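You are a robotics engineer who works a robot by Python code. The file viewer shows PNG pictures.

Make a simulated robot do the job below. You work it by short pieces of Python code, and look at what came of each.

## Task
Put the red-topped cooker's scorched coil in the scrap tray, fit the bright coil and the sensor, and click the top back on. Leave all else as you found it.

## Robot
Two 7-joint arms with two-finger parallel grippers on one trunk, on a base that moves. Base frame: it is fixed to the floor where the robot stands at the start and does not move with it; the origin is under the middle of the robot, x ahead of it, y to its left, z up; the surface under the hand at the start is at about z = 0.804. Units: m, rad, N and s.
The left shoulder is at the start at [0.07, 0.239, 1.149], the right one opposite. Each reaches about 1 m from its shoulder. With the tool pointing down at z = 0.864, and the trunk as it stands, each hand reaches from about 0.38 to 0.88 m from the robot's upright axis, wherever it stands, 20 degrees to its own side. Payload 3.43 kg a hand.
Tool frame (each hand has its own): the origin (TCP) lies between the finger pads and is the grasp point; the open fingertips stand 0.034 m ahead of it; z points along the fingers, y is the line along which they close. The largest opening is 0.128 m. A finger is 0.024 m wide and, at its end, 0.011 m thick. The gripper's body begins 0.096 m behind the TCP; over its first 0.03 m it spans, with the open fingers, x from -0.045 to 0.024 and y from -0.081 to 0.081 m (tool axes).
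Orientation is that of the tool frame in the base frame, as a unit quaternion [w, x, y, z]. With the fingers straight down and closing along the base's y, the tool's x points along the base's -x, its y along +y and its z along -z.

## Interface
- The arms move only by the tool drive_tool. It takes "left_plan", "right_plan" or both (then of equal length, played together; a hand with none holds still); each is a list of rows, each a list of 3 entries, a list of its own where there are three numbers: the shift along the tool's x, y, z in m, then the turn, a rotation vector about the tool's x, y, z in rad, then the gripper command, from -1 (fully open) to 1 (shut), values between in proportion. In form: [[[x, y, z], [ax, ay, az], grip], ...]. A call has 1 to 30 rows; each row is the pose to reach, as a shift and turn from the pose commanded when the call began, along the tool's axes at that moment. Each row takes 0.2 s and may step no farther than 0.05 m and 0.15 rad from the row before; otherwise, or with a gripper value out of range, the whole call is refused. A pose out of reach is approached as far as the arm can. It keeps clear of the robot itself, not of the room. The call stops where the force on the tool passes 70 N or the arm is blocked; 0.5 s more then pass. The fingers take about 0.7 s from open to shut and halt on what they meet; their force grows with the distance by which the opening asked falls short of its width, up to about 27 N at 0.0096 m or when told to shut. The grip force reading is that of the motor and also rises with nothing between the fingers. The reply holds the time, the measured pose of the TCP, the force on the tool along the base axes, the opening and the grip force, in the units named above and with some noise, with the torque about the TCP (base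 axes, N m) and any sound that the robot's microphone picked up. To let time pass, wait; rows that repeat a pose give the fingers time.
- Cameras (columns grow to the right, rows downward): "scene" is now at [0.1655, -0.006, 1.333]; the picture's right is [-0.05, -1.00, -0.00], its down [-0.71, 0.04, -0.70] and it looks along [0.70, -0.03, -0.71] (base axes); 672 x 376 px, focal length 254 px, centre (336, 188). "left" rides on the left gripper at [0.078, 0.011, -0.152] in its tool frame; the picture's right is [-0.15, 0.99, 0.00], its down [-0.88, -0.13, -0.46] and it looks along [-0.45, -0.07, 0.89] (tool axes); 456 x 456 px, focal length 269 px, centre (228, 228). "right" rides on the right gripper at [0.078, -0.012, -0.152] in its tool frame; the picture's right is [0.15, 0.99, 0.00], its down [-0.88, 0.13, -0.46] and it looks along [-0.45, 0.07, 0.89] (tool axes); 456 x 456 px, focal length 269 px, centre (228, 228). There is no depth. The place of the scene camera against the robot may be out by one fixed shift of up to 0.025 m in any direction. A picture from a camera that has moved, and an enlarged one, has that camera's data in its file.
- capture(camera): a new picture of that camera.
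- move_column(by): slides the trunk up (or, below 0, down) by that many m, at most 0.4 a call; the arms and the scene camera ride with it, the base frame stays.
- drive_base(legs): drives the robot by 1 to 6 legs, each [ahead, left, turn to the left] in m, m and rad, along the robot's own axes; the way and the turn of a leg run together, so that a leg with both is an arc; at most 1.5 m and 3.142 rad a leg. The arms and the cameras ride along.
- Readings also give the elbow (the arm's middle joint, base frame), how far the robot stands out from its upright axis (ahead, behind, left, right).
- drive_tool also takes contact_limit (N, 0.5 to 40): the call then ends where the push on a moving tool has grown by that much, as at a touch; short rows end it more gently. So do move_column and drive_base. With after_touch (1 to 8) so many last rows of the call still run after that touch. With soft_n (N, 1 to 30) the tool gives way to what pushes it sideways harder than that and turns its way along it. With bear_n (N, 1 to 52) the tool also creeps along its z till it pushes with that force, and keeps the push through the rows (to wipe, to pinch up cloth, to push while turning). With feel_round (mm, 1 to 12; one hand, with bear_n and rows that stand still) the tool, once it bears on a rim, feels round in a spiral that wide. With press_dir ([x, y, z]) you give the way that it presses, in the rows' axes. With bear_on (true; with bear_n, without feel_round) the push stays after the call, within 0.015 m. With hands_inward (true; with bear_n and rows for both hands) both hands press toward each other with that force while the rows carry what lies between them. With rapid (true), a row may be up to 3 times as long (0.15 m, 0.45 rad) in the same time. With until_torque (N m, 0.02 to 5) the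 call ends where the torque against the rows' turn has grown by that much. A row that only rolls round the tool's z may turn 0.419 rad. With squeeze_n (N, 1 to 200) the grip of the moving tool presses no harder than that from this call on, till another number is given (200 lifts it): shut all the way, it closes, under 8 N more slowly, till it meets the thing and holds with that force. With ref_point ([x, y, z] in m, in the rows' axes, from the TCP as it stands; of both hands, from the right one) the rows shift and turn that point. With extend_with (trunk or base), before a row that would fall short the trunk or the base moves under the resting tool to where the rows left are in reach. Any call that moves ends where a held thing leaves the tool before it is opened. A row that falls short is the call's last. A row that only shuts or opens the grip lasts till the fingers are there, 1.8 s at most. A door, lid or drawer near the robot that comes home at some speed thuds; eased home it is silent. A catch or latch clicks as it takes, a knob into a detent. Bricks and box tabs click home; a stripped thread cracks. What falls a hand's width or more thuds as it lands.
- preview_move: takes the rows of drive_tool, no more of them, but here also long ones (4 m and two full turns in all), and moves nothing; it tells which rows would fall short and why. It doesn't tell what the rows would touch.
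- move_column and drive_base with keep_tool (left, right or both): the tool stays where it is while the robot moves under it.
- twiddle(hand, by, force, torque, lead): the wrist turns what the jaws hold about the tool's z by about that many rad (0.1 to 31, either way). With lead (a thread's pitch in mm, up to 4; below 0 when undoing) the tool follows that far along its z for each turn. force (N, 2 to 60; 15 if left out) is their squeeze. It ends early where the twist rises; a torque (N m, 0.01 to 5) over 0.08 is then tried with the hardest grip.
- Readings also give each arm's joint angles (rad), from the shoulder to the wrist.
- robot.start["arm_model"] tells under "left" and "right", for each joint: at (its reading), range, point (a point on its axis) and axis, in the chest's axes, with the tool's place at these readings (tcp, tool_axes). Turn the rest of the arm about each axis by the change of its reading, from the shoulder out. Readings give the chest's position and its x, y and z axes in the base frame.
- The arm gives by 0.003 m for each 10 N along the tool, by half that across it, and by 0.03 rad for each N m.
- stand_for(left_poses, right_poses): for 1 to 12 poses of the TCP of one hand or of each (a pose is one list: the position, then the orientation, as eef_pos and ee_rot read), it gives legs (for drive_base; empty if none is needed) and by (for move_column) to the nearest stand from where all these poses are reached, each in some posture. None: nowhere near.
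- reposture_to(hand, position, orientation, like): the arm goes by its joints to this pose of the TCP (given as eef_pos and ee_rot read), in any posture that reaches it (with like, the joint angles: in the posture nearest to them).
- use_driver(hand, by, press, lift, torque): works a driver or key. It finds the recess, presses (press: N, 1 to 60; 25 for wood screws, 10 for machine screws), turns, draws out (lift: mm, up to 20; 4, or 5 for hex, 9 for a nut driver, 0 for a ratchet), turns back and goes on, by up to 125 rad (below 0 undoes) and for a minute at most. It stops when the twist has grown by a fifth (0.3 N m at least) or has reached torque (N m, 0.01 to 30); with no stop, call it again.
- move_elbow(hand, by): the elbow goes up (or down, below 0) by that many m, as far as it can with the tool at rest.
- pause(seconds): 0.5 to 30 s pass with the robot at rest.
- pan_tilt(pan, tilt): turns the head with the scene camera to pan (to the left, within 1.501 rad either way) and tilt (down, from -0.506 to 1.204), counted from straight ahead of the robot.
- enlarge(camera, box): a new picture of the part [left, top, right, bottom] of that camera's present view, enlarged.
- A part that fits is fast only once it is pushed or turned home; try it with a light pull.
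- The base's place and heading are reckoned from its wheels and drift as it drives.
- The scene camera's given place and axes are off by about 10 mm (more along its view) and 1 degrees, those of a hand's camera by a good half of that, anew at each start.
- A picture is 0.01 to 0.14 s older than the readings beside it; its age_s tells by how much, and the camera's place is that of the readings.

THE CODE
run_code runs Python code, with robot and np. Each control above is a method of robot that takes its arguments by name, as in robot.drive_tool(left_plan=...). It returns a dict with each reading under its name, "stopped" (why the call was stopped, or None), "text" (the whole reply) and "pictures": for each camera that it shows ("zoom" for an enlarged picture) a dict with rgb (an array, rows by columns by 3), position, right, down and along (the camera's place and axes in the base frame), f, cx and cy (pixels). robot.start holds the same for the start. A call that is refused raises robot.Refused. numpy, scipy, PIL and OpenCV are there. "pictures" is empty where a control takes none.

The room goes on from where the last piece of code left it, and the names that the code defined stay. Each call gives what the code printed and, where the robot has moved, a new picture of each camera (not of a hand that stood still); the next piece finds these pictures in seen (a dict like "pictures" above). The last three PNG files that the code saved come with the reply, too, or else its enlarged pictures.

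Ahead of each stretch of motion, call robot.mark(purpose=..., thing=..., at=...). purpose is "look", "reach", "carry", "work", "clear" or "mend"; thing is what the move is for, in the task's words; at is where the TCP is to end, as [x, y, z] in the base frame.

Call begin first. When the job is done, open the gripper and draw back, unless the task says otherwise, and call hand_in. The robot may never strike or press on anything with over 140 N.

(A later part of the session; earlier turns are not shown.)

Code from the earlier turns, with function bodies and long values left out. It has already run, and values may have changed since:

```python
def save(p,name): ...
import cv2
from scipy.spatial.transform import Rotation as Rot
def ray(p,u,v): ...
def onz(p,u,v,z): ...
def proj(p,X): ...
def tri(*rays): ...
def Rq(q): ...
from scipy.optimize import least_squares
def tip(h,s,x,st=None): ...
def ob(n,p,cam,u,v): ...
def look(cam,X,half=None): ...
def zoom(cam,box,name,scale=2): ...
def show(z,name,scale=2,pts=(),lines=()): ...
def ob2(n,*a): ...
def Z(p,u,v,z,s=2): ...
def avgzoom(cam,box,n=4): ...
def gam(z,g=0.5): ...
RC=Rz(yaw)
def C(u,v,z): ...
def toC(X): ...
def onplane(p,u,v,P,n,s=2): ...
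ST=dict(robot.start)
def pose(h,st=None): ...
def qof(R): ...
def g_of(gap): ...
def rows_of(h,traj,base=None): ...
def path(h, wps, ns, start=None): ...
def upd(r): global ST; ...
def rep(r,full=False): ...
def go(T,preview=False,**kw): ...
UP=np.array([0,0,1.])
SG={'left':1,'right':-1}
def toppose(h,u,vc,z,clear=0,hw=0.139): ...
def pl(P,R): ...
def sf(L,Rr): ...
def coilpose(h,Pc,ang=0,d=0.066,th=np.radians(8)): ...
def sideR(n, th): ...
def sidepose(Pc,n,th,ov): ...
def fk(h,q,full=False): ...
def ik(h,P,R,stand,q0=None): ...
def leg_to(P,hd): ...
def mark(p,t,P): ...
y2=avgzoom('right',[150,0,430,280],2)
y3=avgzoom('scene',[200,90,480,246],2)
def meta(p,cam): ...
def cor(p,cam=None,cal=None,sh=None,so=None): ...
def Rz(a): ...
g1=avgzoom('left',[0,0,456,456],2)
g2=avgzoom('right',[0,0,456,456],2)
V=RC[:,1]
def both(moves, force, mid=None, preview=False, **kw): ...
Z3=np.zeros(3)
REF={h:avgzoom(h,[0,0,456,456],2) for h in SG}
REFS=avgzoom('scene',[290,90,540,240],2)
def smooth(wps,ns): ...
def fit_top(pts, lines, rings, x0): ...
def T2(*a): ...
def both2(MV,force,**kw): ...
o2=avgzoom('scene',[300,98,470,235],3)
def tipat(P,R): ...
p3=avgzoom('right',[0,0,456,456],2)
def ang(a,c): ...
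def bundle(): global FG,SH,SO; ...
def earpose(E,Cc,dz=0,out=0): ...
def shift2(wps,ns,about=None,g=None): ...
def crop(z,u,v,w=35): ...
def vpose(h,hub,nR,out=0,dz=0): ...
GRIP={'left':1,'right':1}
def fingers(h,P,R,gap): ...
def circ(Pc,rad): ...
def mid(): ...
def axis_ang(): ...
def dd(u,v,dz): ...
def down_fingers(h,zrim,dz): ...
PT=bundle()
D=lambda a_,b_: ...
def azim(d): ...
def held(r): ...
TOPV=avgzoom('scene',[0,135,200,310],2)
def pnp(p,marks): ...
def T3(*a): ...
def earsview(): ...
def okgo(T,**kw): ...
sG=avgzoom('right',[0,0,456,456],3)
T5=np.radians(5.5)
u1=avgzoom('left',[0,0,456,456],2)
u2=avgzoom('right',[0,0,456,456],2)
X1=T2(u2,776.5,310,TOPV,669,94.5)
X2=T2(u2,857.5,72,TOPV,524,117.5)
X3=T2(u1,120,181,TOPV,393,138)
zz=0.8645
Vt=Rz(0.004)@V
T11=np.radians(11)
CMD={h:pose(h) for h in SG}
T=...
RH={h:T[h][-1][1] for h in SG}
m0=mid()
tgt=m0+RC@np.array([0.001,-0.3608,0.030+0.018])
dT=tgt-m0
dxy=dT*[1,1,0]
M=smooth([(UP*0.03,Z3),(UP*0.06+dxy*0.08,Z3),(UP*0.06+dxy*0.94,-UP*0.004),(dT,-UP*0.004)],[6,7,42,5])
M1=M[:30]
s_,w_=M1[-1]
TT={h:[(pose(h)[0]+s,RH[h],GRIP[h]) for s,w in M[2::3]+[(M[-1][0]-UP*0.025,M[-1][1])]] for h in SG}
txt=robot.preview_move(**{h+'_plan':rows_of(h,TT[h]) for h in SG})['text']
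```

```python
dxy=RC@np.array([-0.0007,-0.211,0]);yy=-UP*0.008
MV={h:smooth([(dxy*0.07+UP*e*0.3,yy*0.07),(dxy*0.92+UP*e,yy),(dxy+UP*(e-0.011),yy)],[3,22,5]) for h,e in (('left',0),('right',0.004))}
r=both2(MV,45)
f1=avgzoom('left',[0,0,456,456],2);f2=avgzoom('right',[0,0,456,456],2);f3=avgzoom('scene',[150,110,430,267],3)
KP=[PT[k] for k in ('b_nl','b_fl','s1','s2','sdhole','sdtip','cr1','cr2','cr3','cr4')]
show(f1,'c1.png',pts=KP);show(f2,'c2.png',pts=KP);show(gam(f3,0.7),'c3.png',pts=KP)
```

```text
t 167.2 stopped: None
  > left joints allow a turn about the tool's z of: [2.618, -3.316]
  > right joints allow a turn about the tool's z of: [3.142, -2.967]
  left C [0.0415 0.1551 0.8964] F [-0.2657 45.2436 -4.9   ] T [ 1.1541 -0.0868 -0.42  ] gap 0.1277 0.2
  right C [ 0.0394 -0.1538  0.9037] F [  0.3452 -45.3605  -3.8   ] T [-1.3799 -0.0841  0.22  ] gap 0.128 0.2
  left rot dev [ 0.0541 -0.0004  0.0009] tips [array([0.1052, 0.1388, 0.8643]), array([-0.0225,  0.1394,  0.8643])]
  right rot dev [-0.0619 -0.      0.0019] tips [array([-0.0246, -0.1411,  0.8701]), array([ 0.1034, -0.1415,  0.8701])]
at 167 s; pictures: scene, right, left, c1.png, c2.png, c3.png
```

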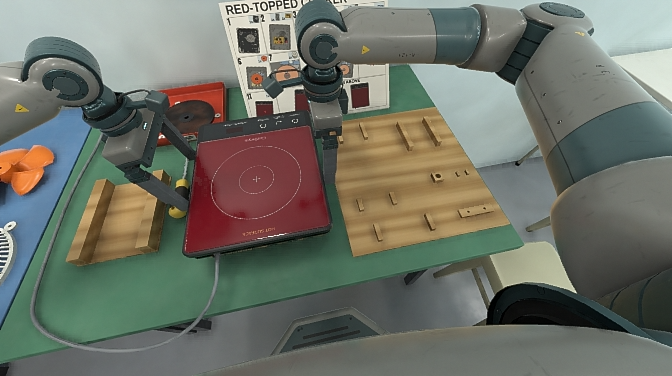

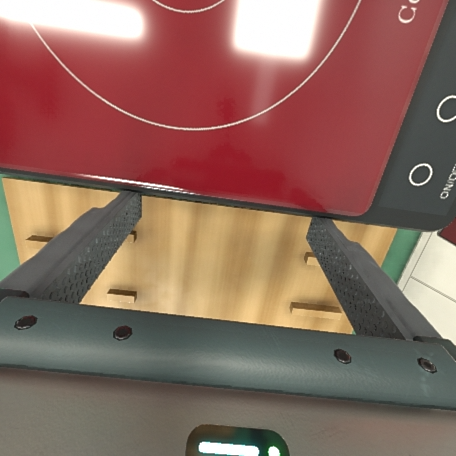

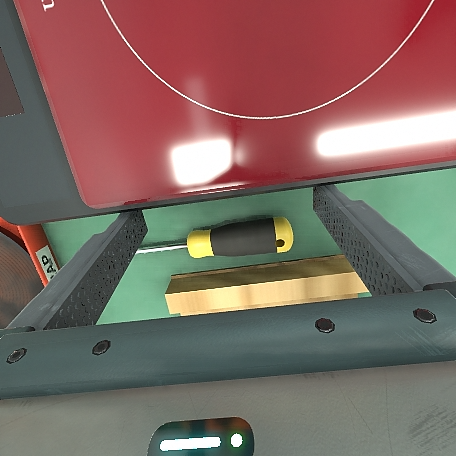

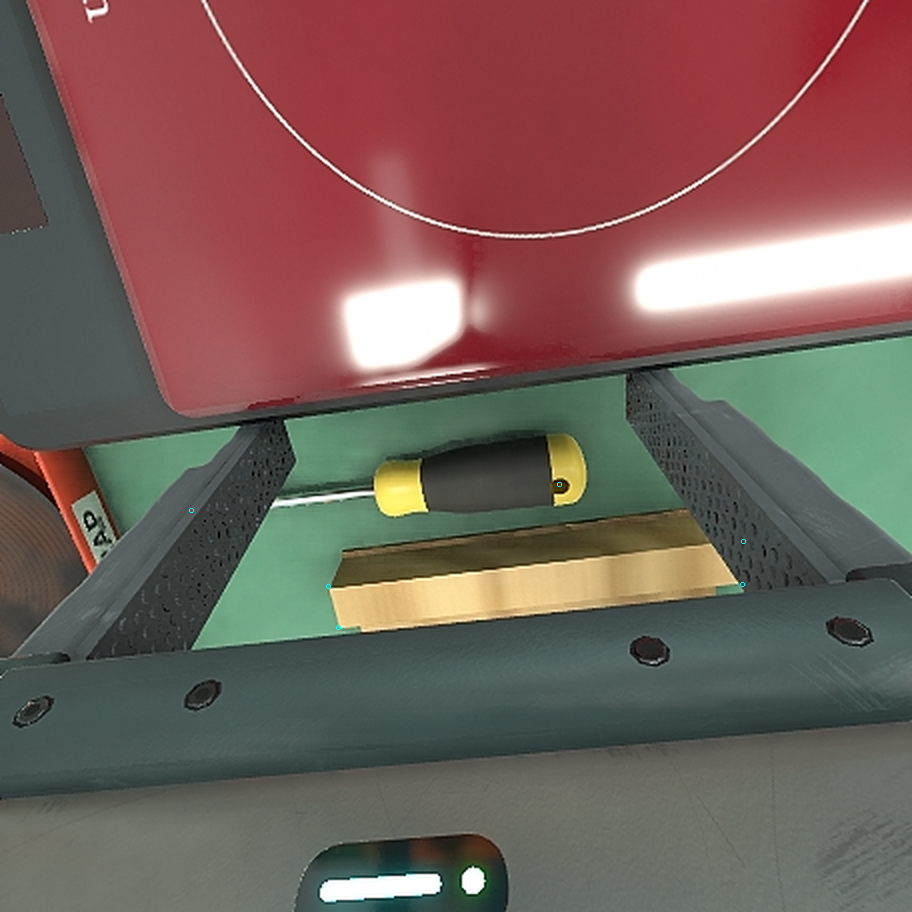

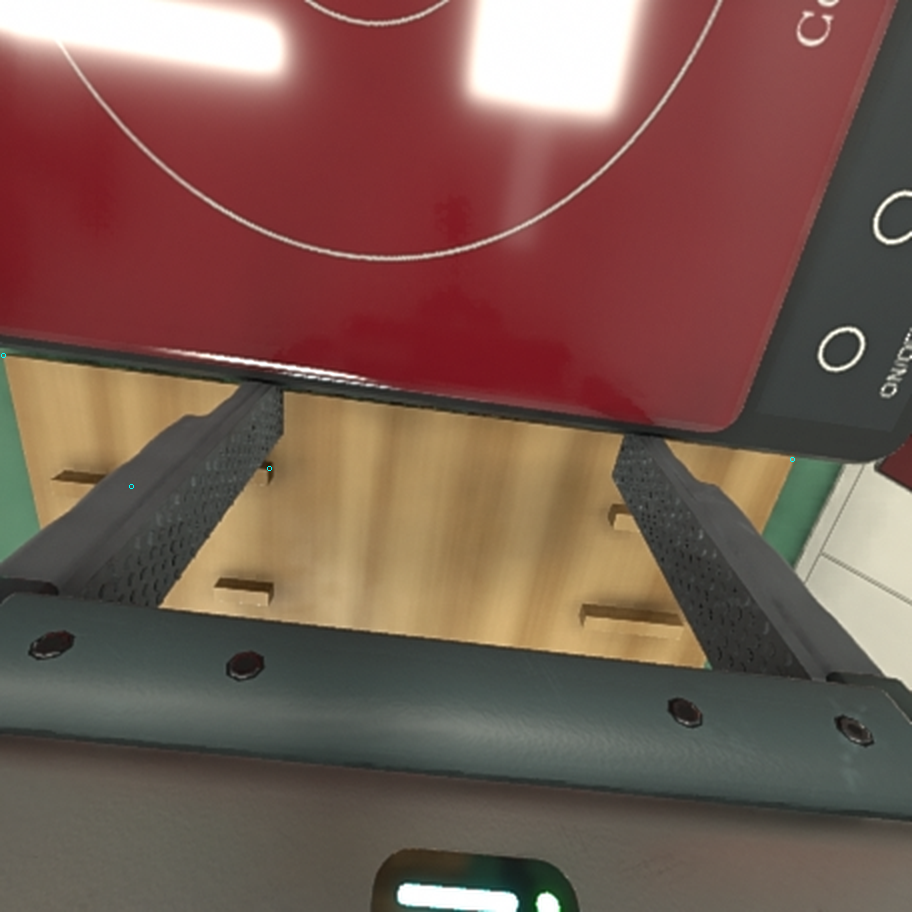

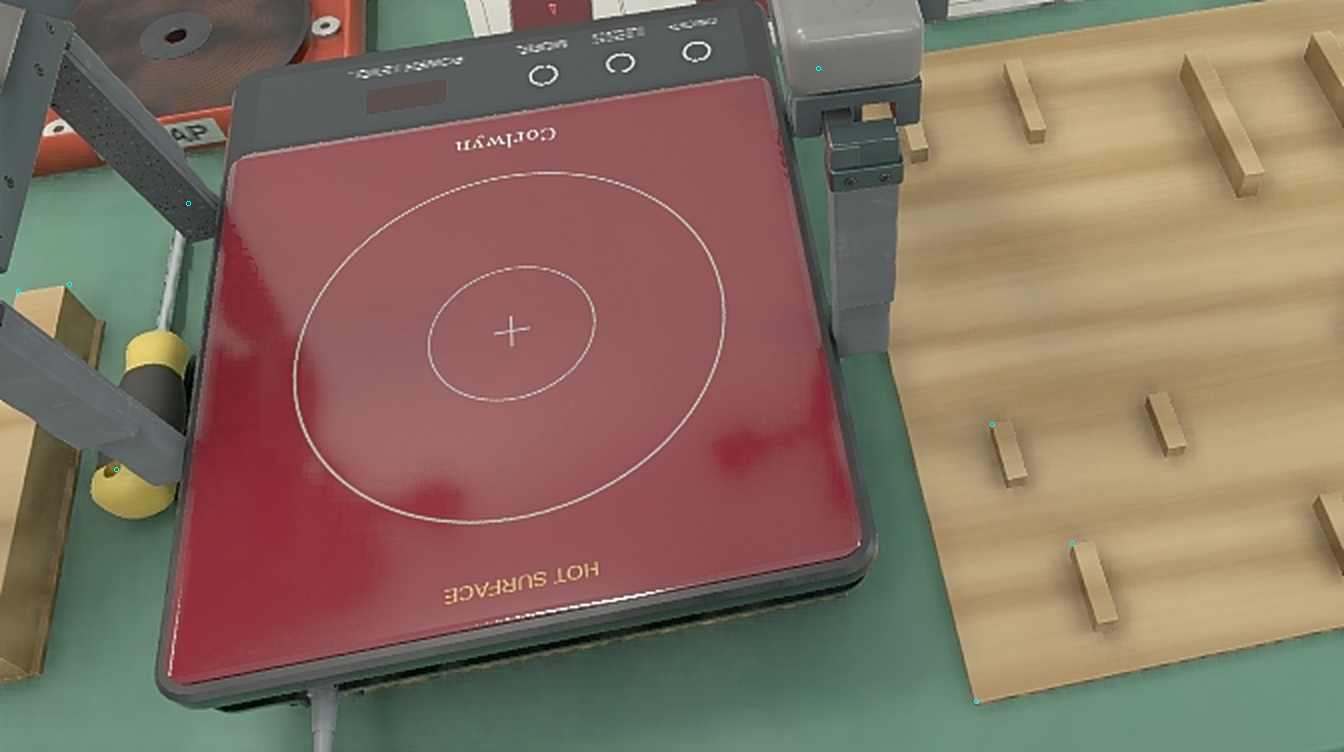

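```python
dzL,dzR=0.8643-0.8170-0.030,0.8701-0.8208-0.030;dzm=(dzL+dzR)/2;print(dzL,dzR)
print('onoff',T2(f2,841,348.5,f3,697,51.5)[0]-toC(PT['onoff']),toC(Z(f2,841,348.5,PT['onoff'][2]+dzR))-toC(Z(g2,855,323.5,PT['onoff'][2])))
print('disp corner',toC(Z(f1,49,225,PT['disp'][2]+dzL))-toC(Z(g1,40,189,PT['disp'][2])))
for k,u,v in (('cross',511.5,330),('onoff',697,51.5),('more',543.5,75),('disp',406,96)): print(k,toC(Z(f3,u,v,PT[k][2]+dzm))-toC(PT[k]))
zz=0.8645
print('left edge',[toC(Z(f1,u,v,zz+dzL)) for u,v in [(100,444),(450,394),(900,335)]])
print('right edge',[toC(Z(f2,u,v,zz+dzR)) for u,v in [(10,346),(450,410),(800,455)]])
def ringfit(p,z):
    im=p['rgb'].astype(float);m=im[...,1]-cv2.medianBlur(p['rgb'][...,1],7);q=cor(p)
    vs,us=np.nonzero(m>25);X=np.array([toC(onz(q,u+0.5,v+0.5,z))[:2] for u,v in zip(us,vs)])
    X=X[np.abs(np.linalg.norm(X-[-0.002,-0.001],axis=1)-0.093)<0.006]
    s=least_squares(lambda c:np.linalg.norm(X-c[:2],axis=1)-c[2],[0,0,0.093],loss='cauchy',f_scale=0.0004);return s.x,len(X)
zc=PT['cross'][2]
print('orig',ringfit(REF['left'],zc),ringfit(REF['right'],zc),ringfit(REFS,zc))
print('now',ringfit(f1,zc+dzL),ringfit(f2,zc+dzR),ringfit(f3,zc+dzm))
print('bosses',[toC(PT[k]) for k in ('bossNL','bossNR','bossFR')])
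```

```text
0.01730000000000001 0.01930000000000001
onoff [-0.0017  0.0007  0.0211] [-0.0004  0.0006  0.0193]
disp corner [0.0008 0.0009 0.0173]
cross [0.001  0.0007 0.0183]
onoff [0.0015 0.0008 0.0183]
more [0.0007 0.0003 0.0183]
disp [0.0015 0.0002 0.0183]
left edge [array([0.1667, 0.1396, 0.8818]), array([0.0401, 0.1389, 0.8818]), array([-0.1053,  0.1398,  0.8818])]
right edge [array([-0.1126, -0.1389,  0.8838]), array([ 0.0364, -0.141 ,  0.8838]), array([ 0.1658, -0.1405,  0.8838])]
orig (array([-0.0031,  0.0003,  0.0929]), 919) (array([-0.0021, -0.0018,  0.0928]), 888) (array([-0.0018, -0.0006,  0.0936]), 845)
now (array([-0.0024,  0.0008,  0.0935]), 933) (array([-0.0013, -0.0016,  0.0925]), 1095) (array([-0.0022,  0.0002,  0.0937]), 895)
bosses [array([-0.1278,  0.123 ,  0.855 ]), array([-0.127 , -0.1241,  0.8554]), array([ 0.1858, -0.1257,  0.8555])]
at 167 s; pictures: none, as the robot has not moved
```

```python
d_=RC@np.array([-0.0005,-0.0007,0])
MV={h:smooth([(d_-UP*(e-0.008),Z3),(d_-UP*e,Z3)],[4,6]) for h,e in (('left',dzL),('right',dzR))}
mark('carry','top of the red-topped cooker',pose('right')[0]+MV['right'][-1][0])
r=both2(MV,None)
f3=avgzoom('scene',[175,205,345,275],3);show(gam(f3,0.5),'c3.png')
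```

```text
t 169.5 stopped: None
  > left joints allow a turn about the tool's z of: [2.618, -3.316]
  > right joints allow a turn about the tool's z of: [3.142, -2.967]
  left C [0.04   0.1543 0.8795] F [ 2.4479 44.5248  2.4   ] T [ 1.0721  0.0713 -0.45  ] gap 0.1277 0.0
  right C [ 0.0392 -0.154   0.8855] F [  2.0141 -43.5398  -2.1   ] T [-1.3098 -0.0363  0.21  ] gap 0.128 0.2
  left rot dev [0.0557 0.0009 0.0008] tips [array([0.1037, 0.1381, 0.8473]), array([-0.024 ,  0.1387,  0.8474])]
  right rot dev [-0.062   0.      0.0004] tips [array([-0.0248, -0.1411,  0.8519]), array([ 0.1032, -0.1418,  0.8519])]
at 170 s; pictures: scene, right, left, c3.png
```

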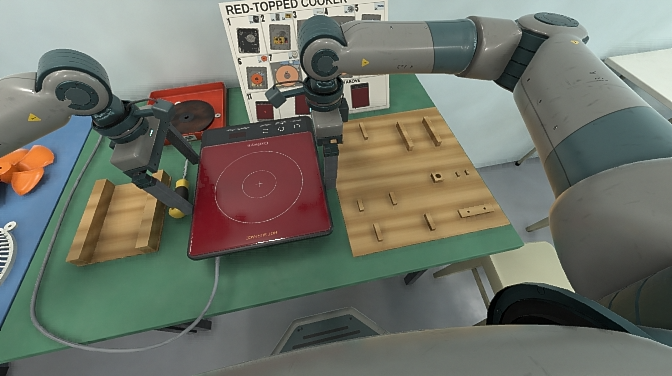

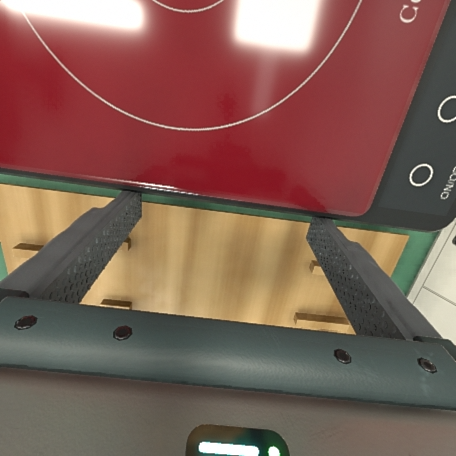

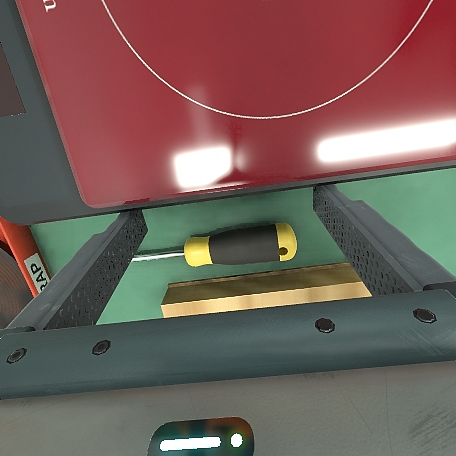

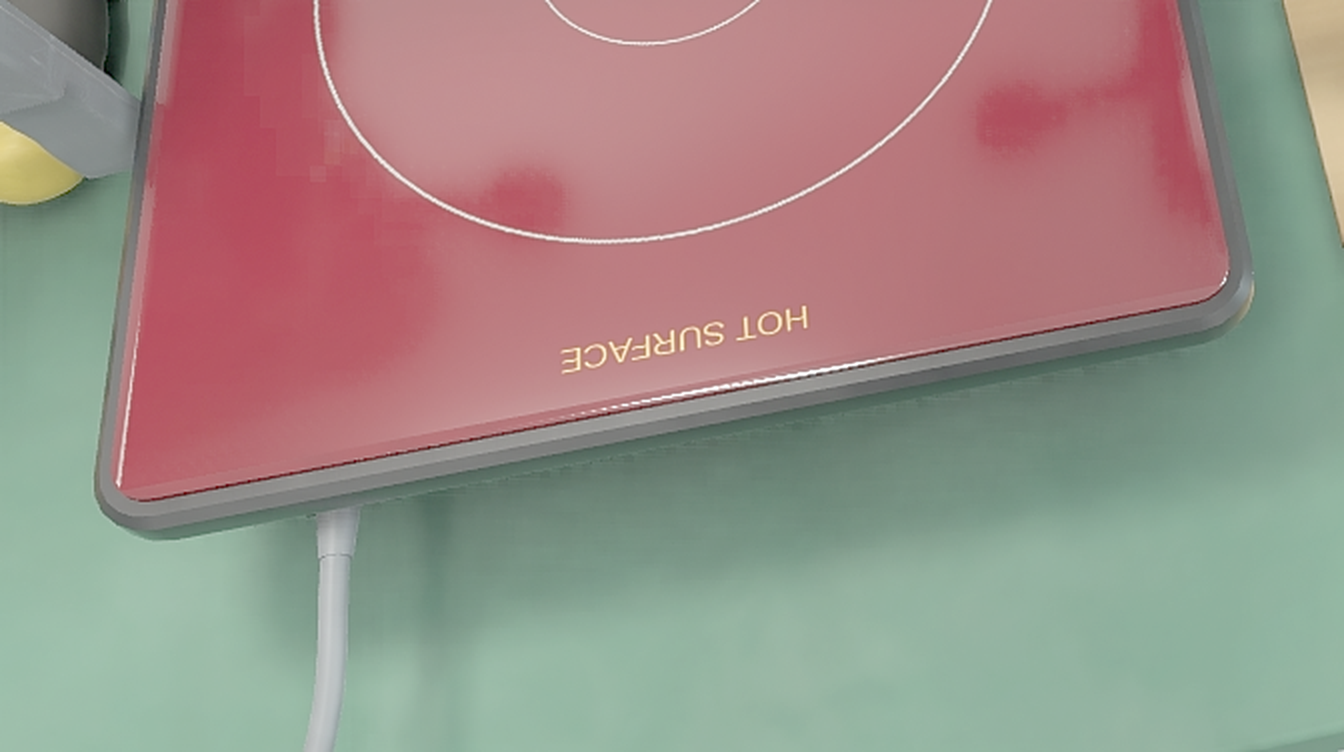

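```python
mark('work','top of the red-topped cooker',pose('right')[0]-UP*0.002)
r=both2({h:[(-UP*e*i/6,Z3) for i in range(1,7)] for h,e in (('left',0.0065),('right',0.008))},None)
```

```text
t 170.9 stopped: None
  > left joints allow a turn about the tool's z of: [2.618, -3.316]
  > right joints allow a turn about the tool's z of: [3.142, -2.967]
  > heard: snap
  left C [0.0401 0.1545 0.879 ] F [-0.7445 48.0827 13.3   ] T [ 0.9093  0.0716 -0.43  ] gap 0.1277 0.1
  right C [ 0.038  -0.1551  0.8845] F [  2.0937 -43.6567  12.9   ] T [-1.1363  0.0732  0.22  ] gap 0.128 0.4
  left rot dev [ 0.0482 -0.0027  0.0012] tips [array([0.104 , 0.1381, 0.8471]), array([-0.0237,  0.1387,  0.8468])]
  right rot dev [-0.0566 -0.0032 -0.001 ] tips [array([-0.0258, -0.142 ,  0.8507]), array([ 0.1022, -0.1428,  0.8512])]
at 171 s; pictures: scene
```

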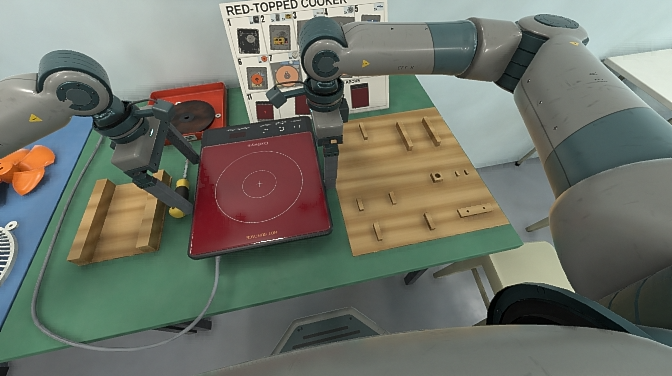

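```python
mark('work','top of the red-topped cooker',pose('right')[0])
r=both2({h:[(UP*e*i/6,Z3) for i in (1,2,3,4,5,6,6,6)] for h,e in (('left',0.0088),('right',0.0088))},None)
```

```text
t 172.6 stopped: None
  > left joints allow a turn about the tool's z of: [2.618, -3.316]
  > right joints allow a turn about the tool's z of: [3.142, -2.967]
  left C [0.0401 0.1543 0.8791] F [ 1.4754 43.6916 -6.5   ] T [ 1.1457 -0.2379 -0.49  ] gap 0.1277 0.0
  right C [ 0.038  -0.1548  0.8846] F [  0.7693 -42.5909  -7.    ] T [-1.3752 -0.1664  0.19  ] gap 0.128 0.1
  left rot dev [ 0.0526 -0.0017  0.0011] tips [array([0.1039, 0.138 , 0.8471]), array([-0.0238,  0.1386,  0.8469])]
  right rot dev [-0.0637 -0.004  -0.0011] tips [array([-0.0258, -0.1419,  0.8507]), array([ 0.1022, -0.1427,  0.8513])]
at 173 s; pictures: scene
```

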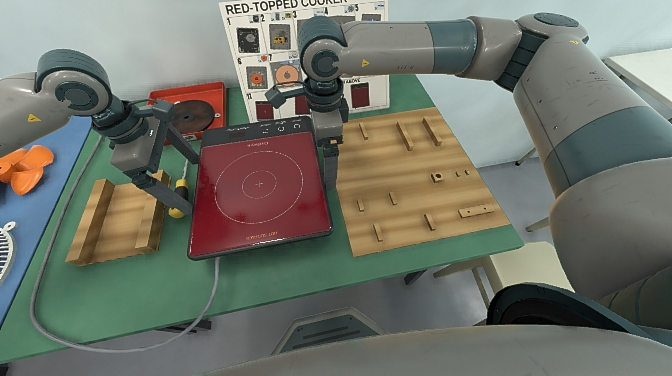

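```python
MV={h:smooth([(-UP*0.003+V*SG[h]*0.006,Z3),(-UP*0.003+V*SG[h]*0.026,Z3),(UP*0.04+V*SG[h]*0.04,Z3),(UP*0.12+V*SG[h]*0.11,Z3)],[2,3,3,5]) for h in SG}
mark('clear','top of the red-topped cooker',pose('right')[0]+UP*0.12-V*0.095)
r=both2(MV,None)
fA=avgzoom('scene',[60,70,400,300],2);show(fA,'c1.png',pts=[PT[k] for k in ('cross','onoff','more','disp','sdhole','sdtip','cr1','cr3','cr6','cr8','lab1','lab2','b_nl')]+[C(0.25,0.03,0.807)])
fB=avgzoom('scene',[130,75,250,155],2);show(fB,'c2.png')
```

```text
t 175.8 stopped: None
  > left joints allow a turn about the tool's z of: [2.269, -3.665]
  > right joints allow a turn about the tool's z of: [3.316, -2.793]
  > heard: pop
  left C [0.0397 0.2483 1.0023] F [-0.6268 -0.0846 -0.1   ] T [ 0.008  -0.0117  0.    ] gap 0.1277 0.0
  right C [ 0.0367 -0.2503  1.008 ] F [ 0.6691 -0.2288 -0.7   ] T [-0.0098  0.0019 -0.01  ] gap 0.128 0.0
  left rot dev [ 0.0042  0.     -0.0001] tips [array([0.1035, 0.2304, 0.971 ]), array([-0.0242,  0.2311,  0.971 ])]
  right rot dev [-0.001  -0.0016  0.0006] tips [array([-0.0271, -0.2355,  0.9751]), array([ 0.1009, -0.2361,  0.9753])]
at 176 s; pictures: scene, right, left, c1.png, c2.png
```

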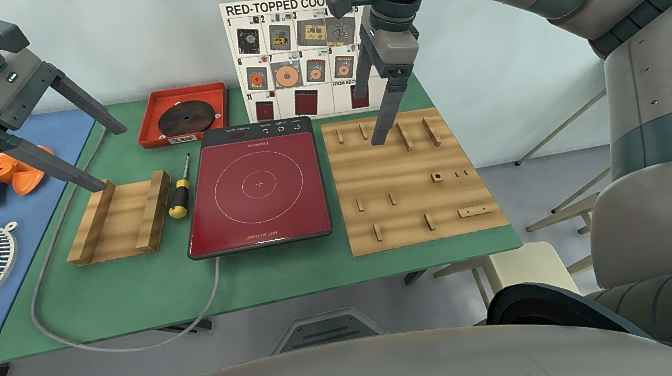

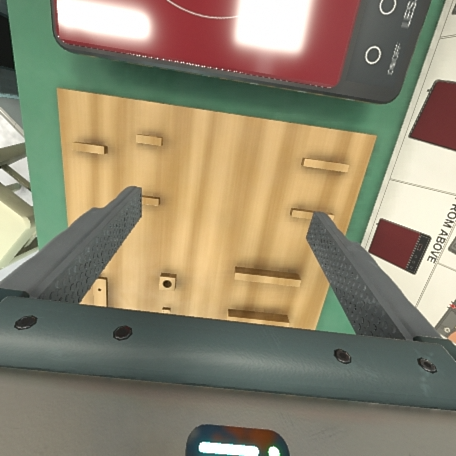

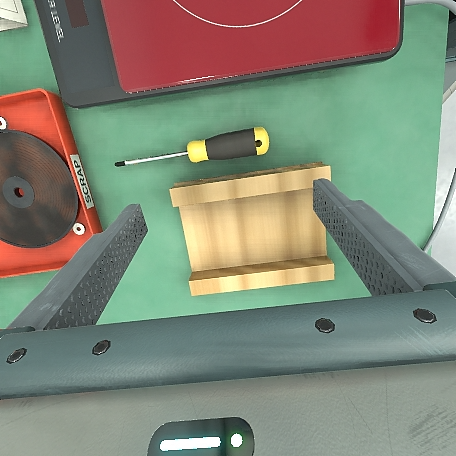

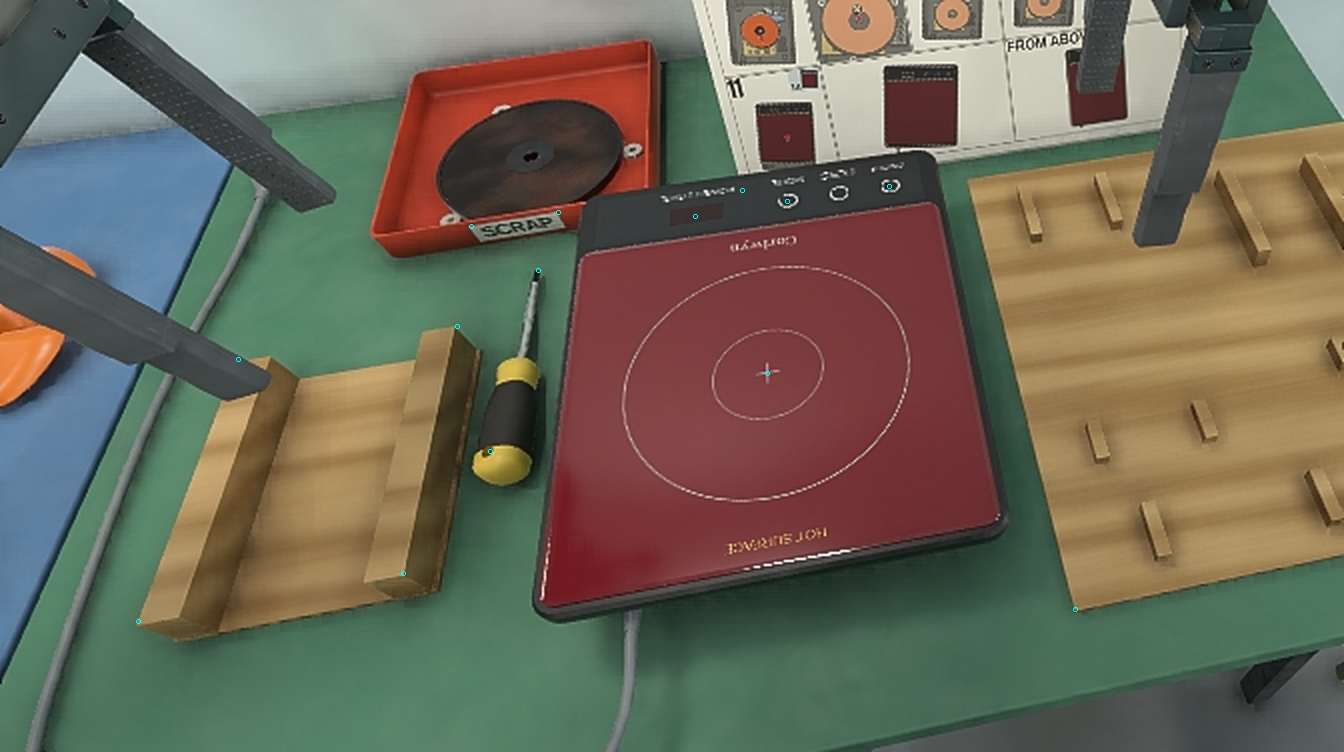

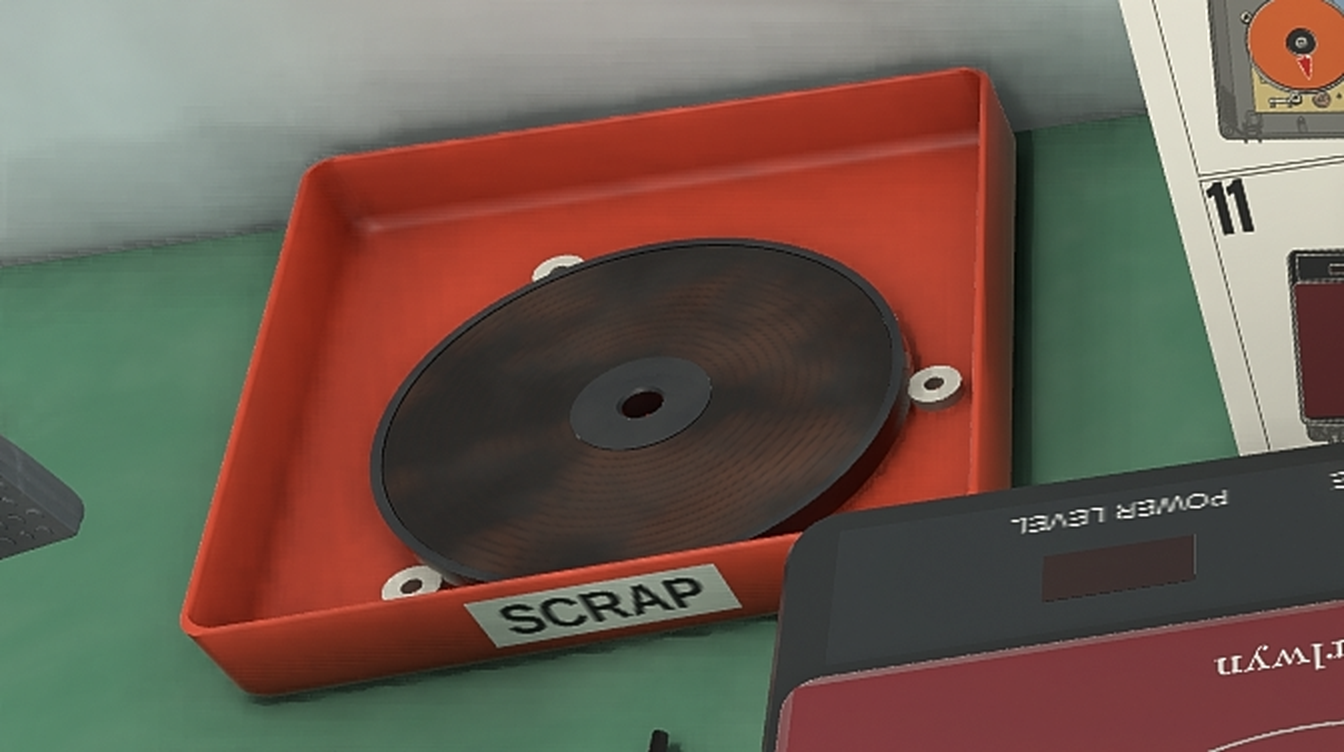

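```python
CMD={h:pose(h) for h in SG}
def presspose(h,z):
    R=sideR(V*SG[h],np.radians(5));return C(0.032,-0.0015+SG[h]*0.126,z)-R@np.array([-0.0117,0,0.034]),R
T={h:path(h,[(*presspose(h,0.882),-1),(*presspose(h,0.872),-1),(*presspose(h,0.8625),-1)],[7,3,6]) for h in SG}
mark('mend','top of the red-topped cooker',presspose('right',0.8705)[0])
r=okgo(T)
for h in SG: print(h,[toC(tip(h,s,-1,ST)) for s in (-1,1)])
```

```text
every row is in reach
t 179.2 stopped: None
  > left joints allow a turn about the tool's z of: [2.618, -3.316]
  > right joints allow a turn about the tool's z of: [2.967, -2.967]
  > heard: snap
  left C [0.0315 0.1159 0.9053] F [ 1.7535  1.1939 15.7   ] T [ 0.1945  0.1666 -0.07  ] gap 0.1274 0.0
  right C [ 0.0308 -0.1181  0.904 ] F [-1.6266 -2.1341 14.5   ] T [-0.1974 -0.0745 -0.04  ] gap 0.1276 0.0
left [array([0.0953, 0.1243, 0.8707]), array([-0.0321,  0.1242,  0.8701])]
right [array([-0.0329, -0.1262,  0.8689]), array([ 0.0947, -0.1267,  0.8694])]
at 179 s; pictures: scene, right, left
```

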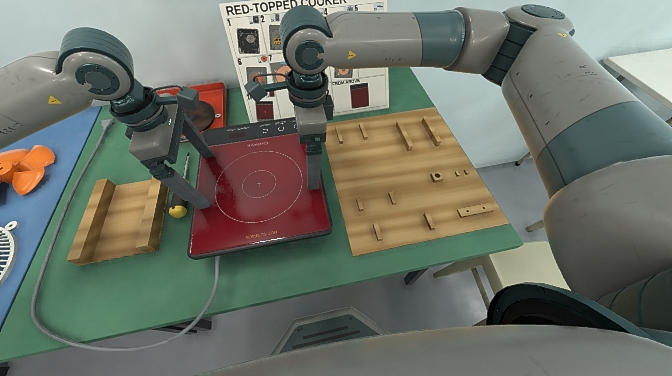

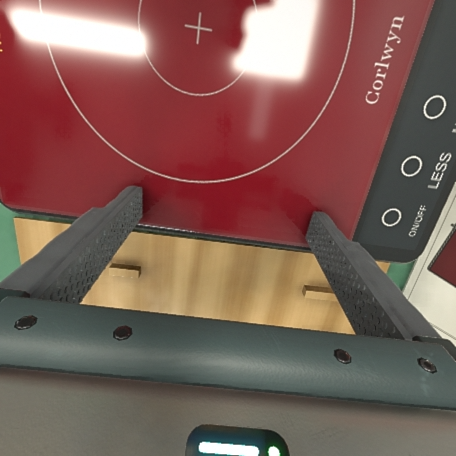

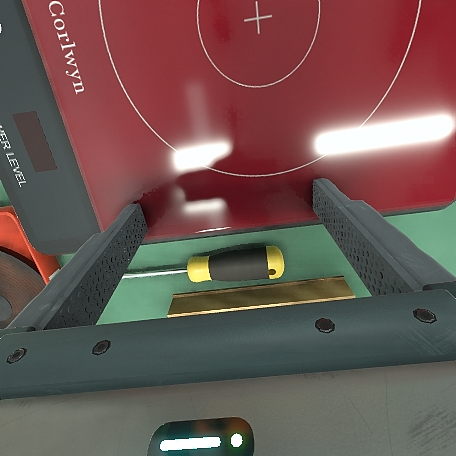

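```python
pA=avgzoom('scene',[175,105,345,275],2)
T={h:path(h,[(CMD[h][0]+UP*0.022,CMD[h][1],-1),(CMD[h][0]+UP*0.13+V*SG[h]*0.11,CMD[h][1],-1)],[4,6]) for h in SG}
mark('clear','top of the red-topped cooker',T['right'][-1][0])
r=okgo(T)
fA=avgzoom('scene',[60,70,400,300],3);show(fA,'c1.png',pts=[PT[k] for k in ('cross','onoff','more','disp','sdhole','sdtip','cr1','cr3','cr8','lab1','lab2','b_nl')])
fC=avgzoom('scene',[175,105,345,275],3);show(gam(fC,0.6),'c2.png')
print(ringfit(pA,zc),ringfit(fC,zc),'start',ringfit(REFS,zc))
```

```text
every row is in reach
t 182.1 stopped: None
  > left joints allow a turn about the tool's z of: [2.443, -3.491]
  > right joints allow a turn about the tool's z of: [3.142, -2.793]
  left C [0.0321 0.2259 1.0279] F [-0.4539  0.2898  0.1   ] T [0.0313 0.0042 0.01  ] gap 0.1276 0.0
  right C [ 0.0317 -0.2284  1.0287] F [ 0.0423 -0.3134  0.7   ] T [0.   0.   0.03] gap 0.128 0.1
(array([-0.0022, -0.0006,  0.094 ]), 721) (array([-0.0021, -0.0006,  0.094 ]), 688) start (array([-0.0018, -0.0006,  0.0936]), 845)
at 182 s; pictures: scene, right, left, c1.png, c2.png
```

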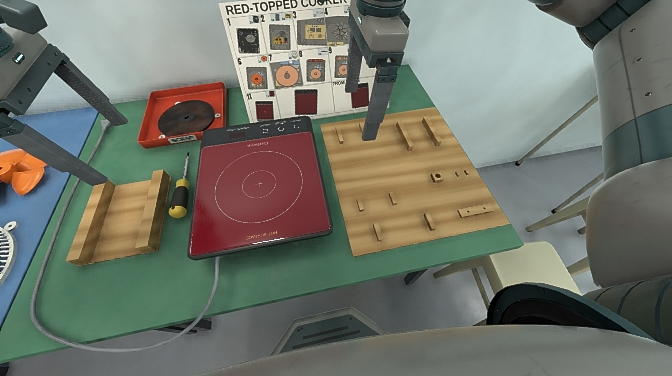

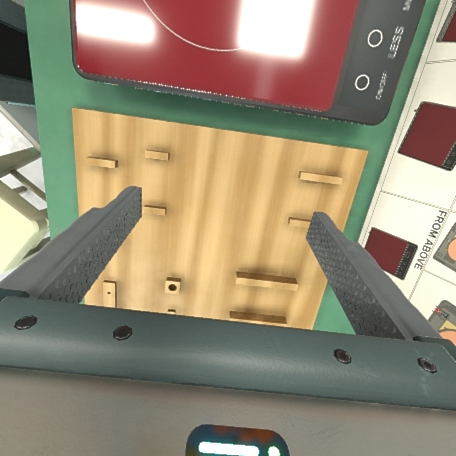

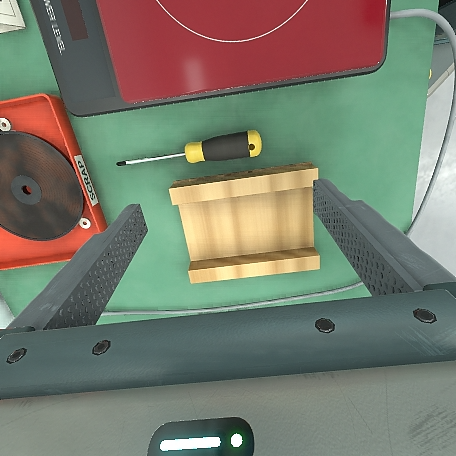

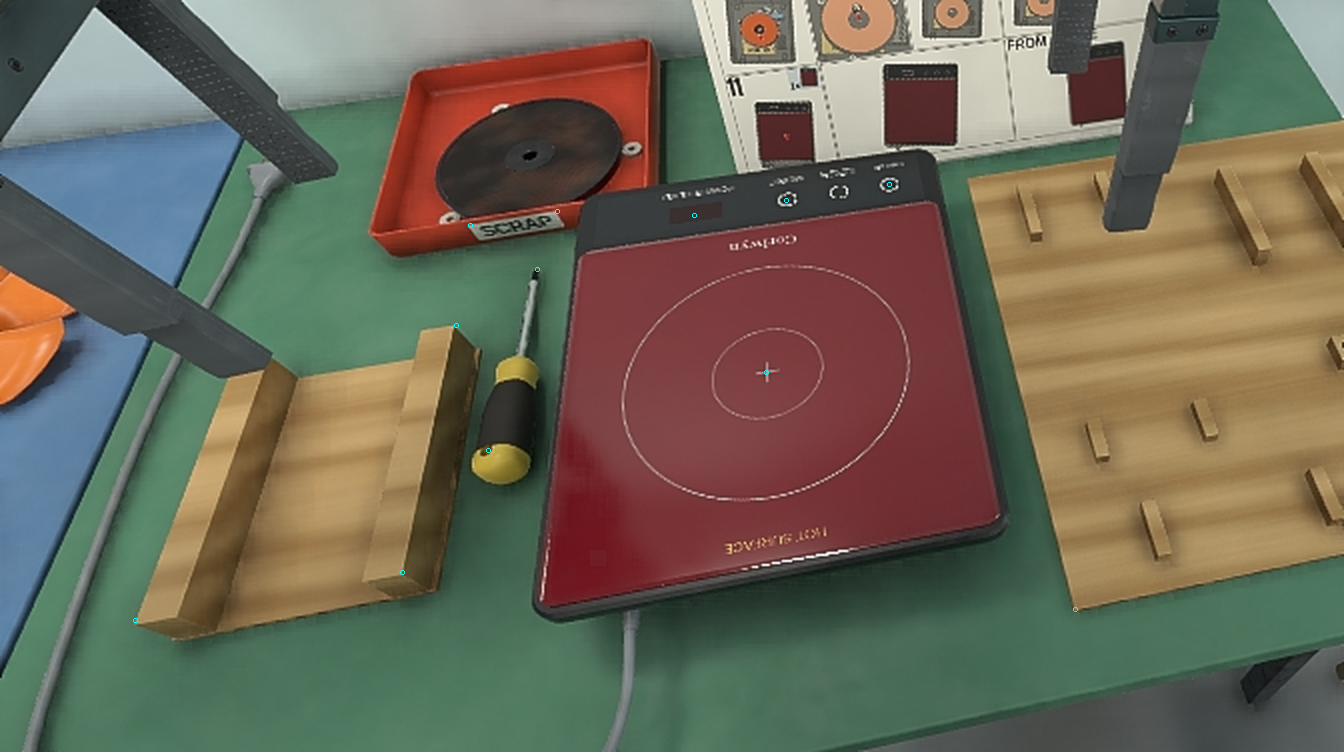

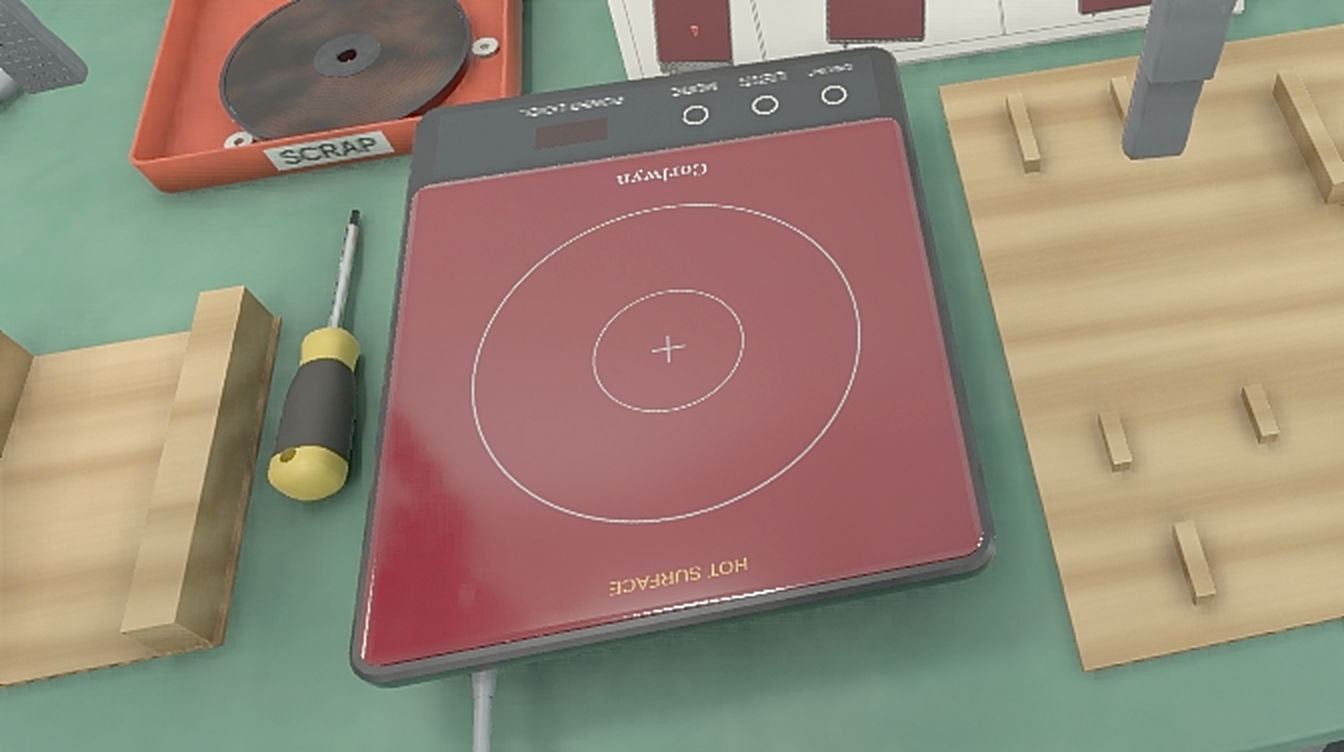

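Request:
hand_in()

```text
Handed in.
```

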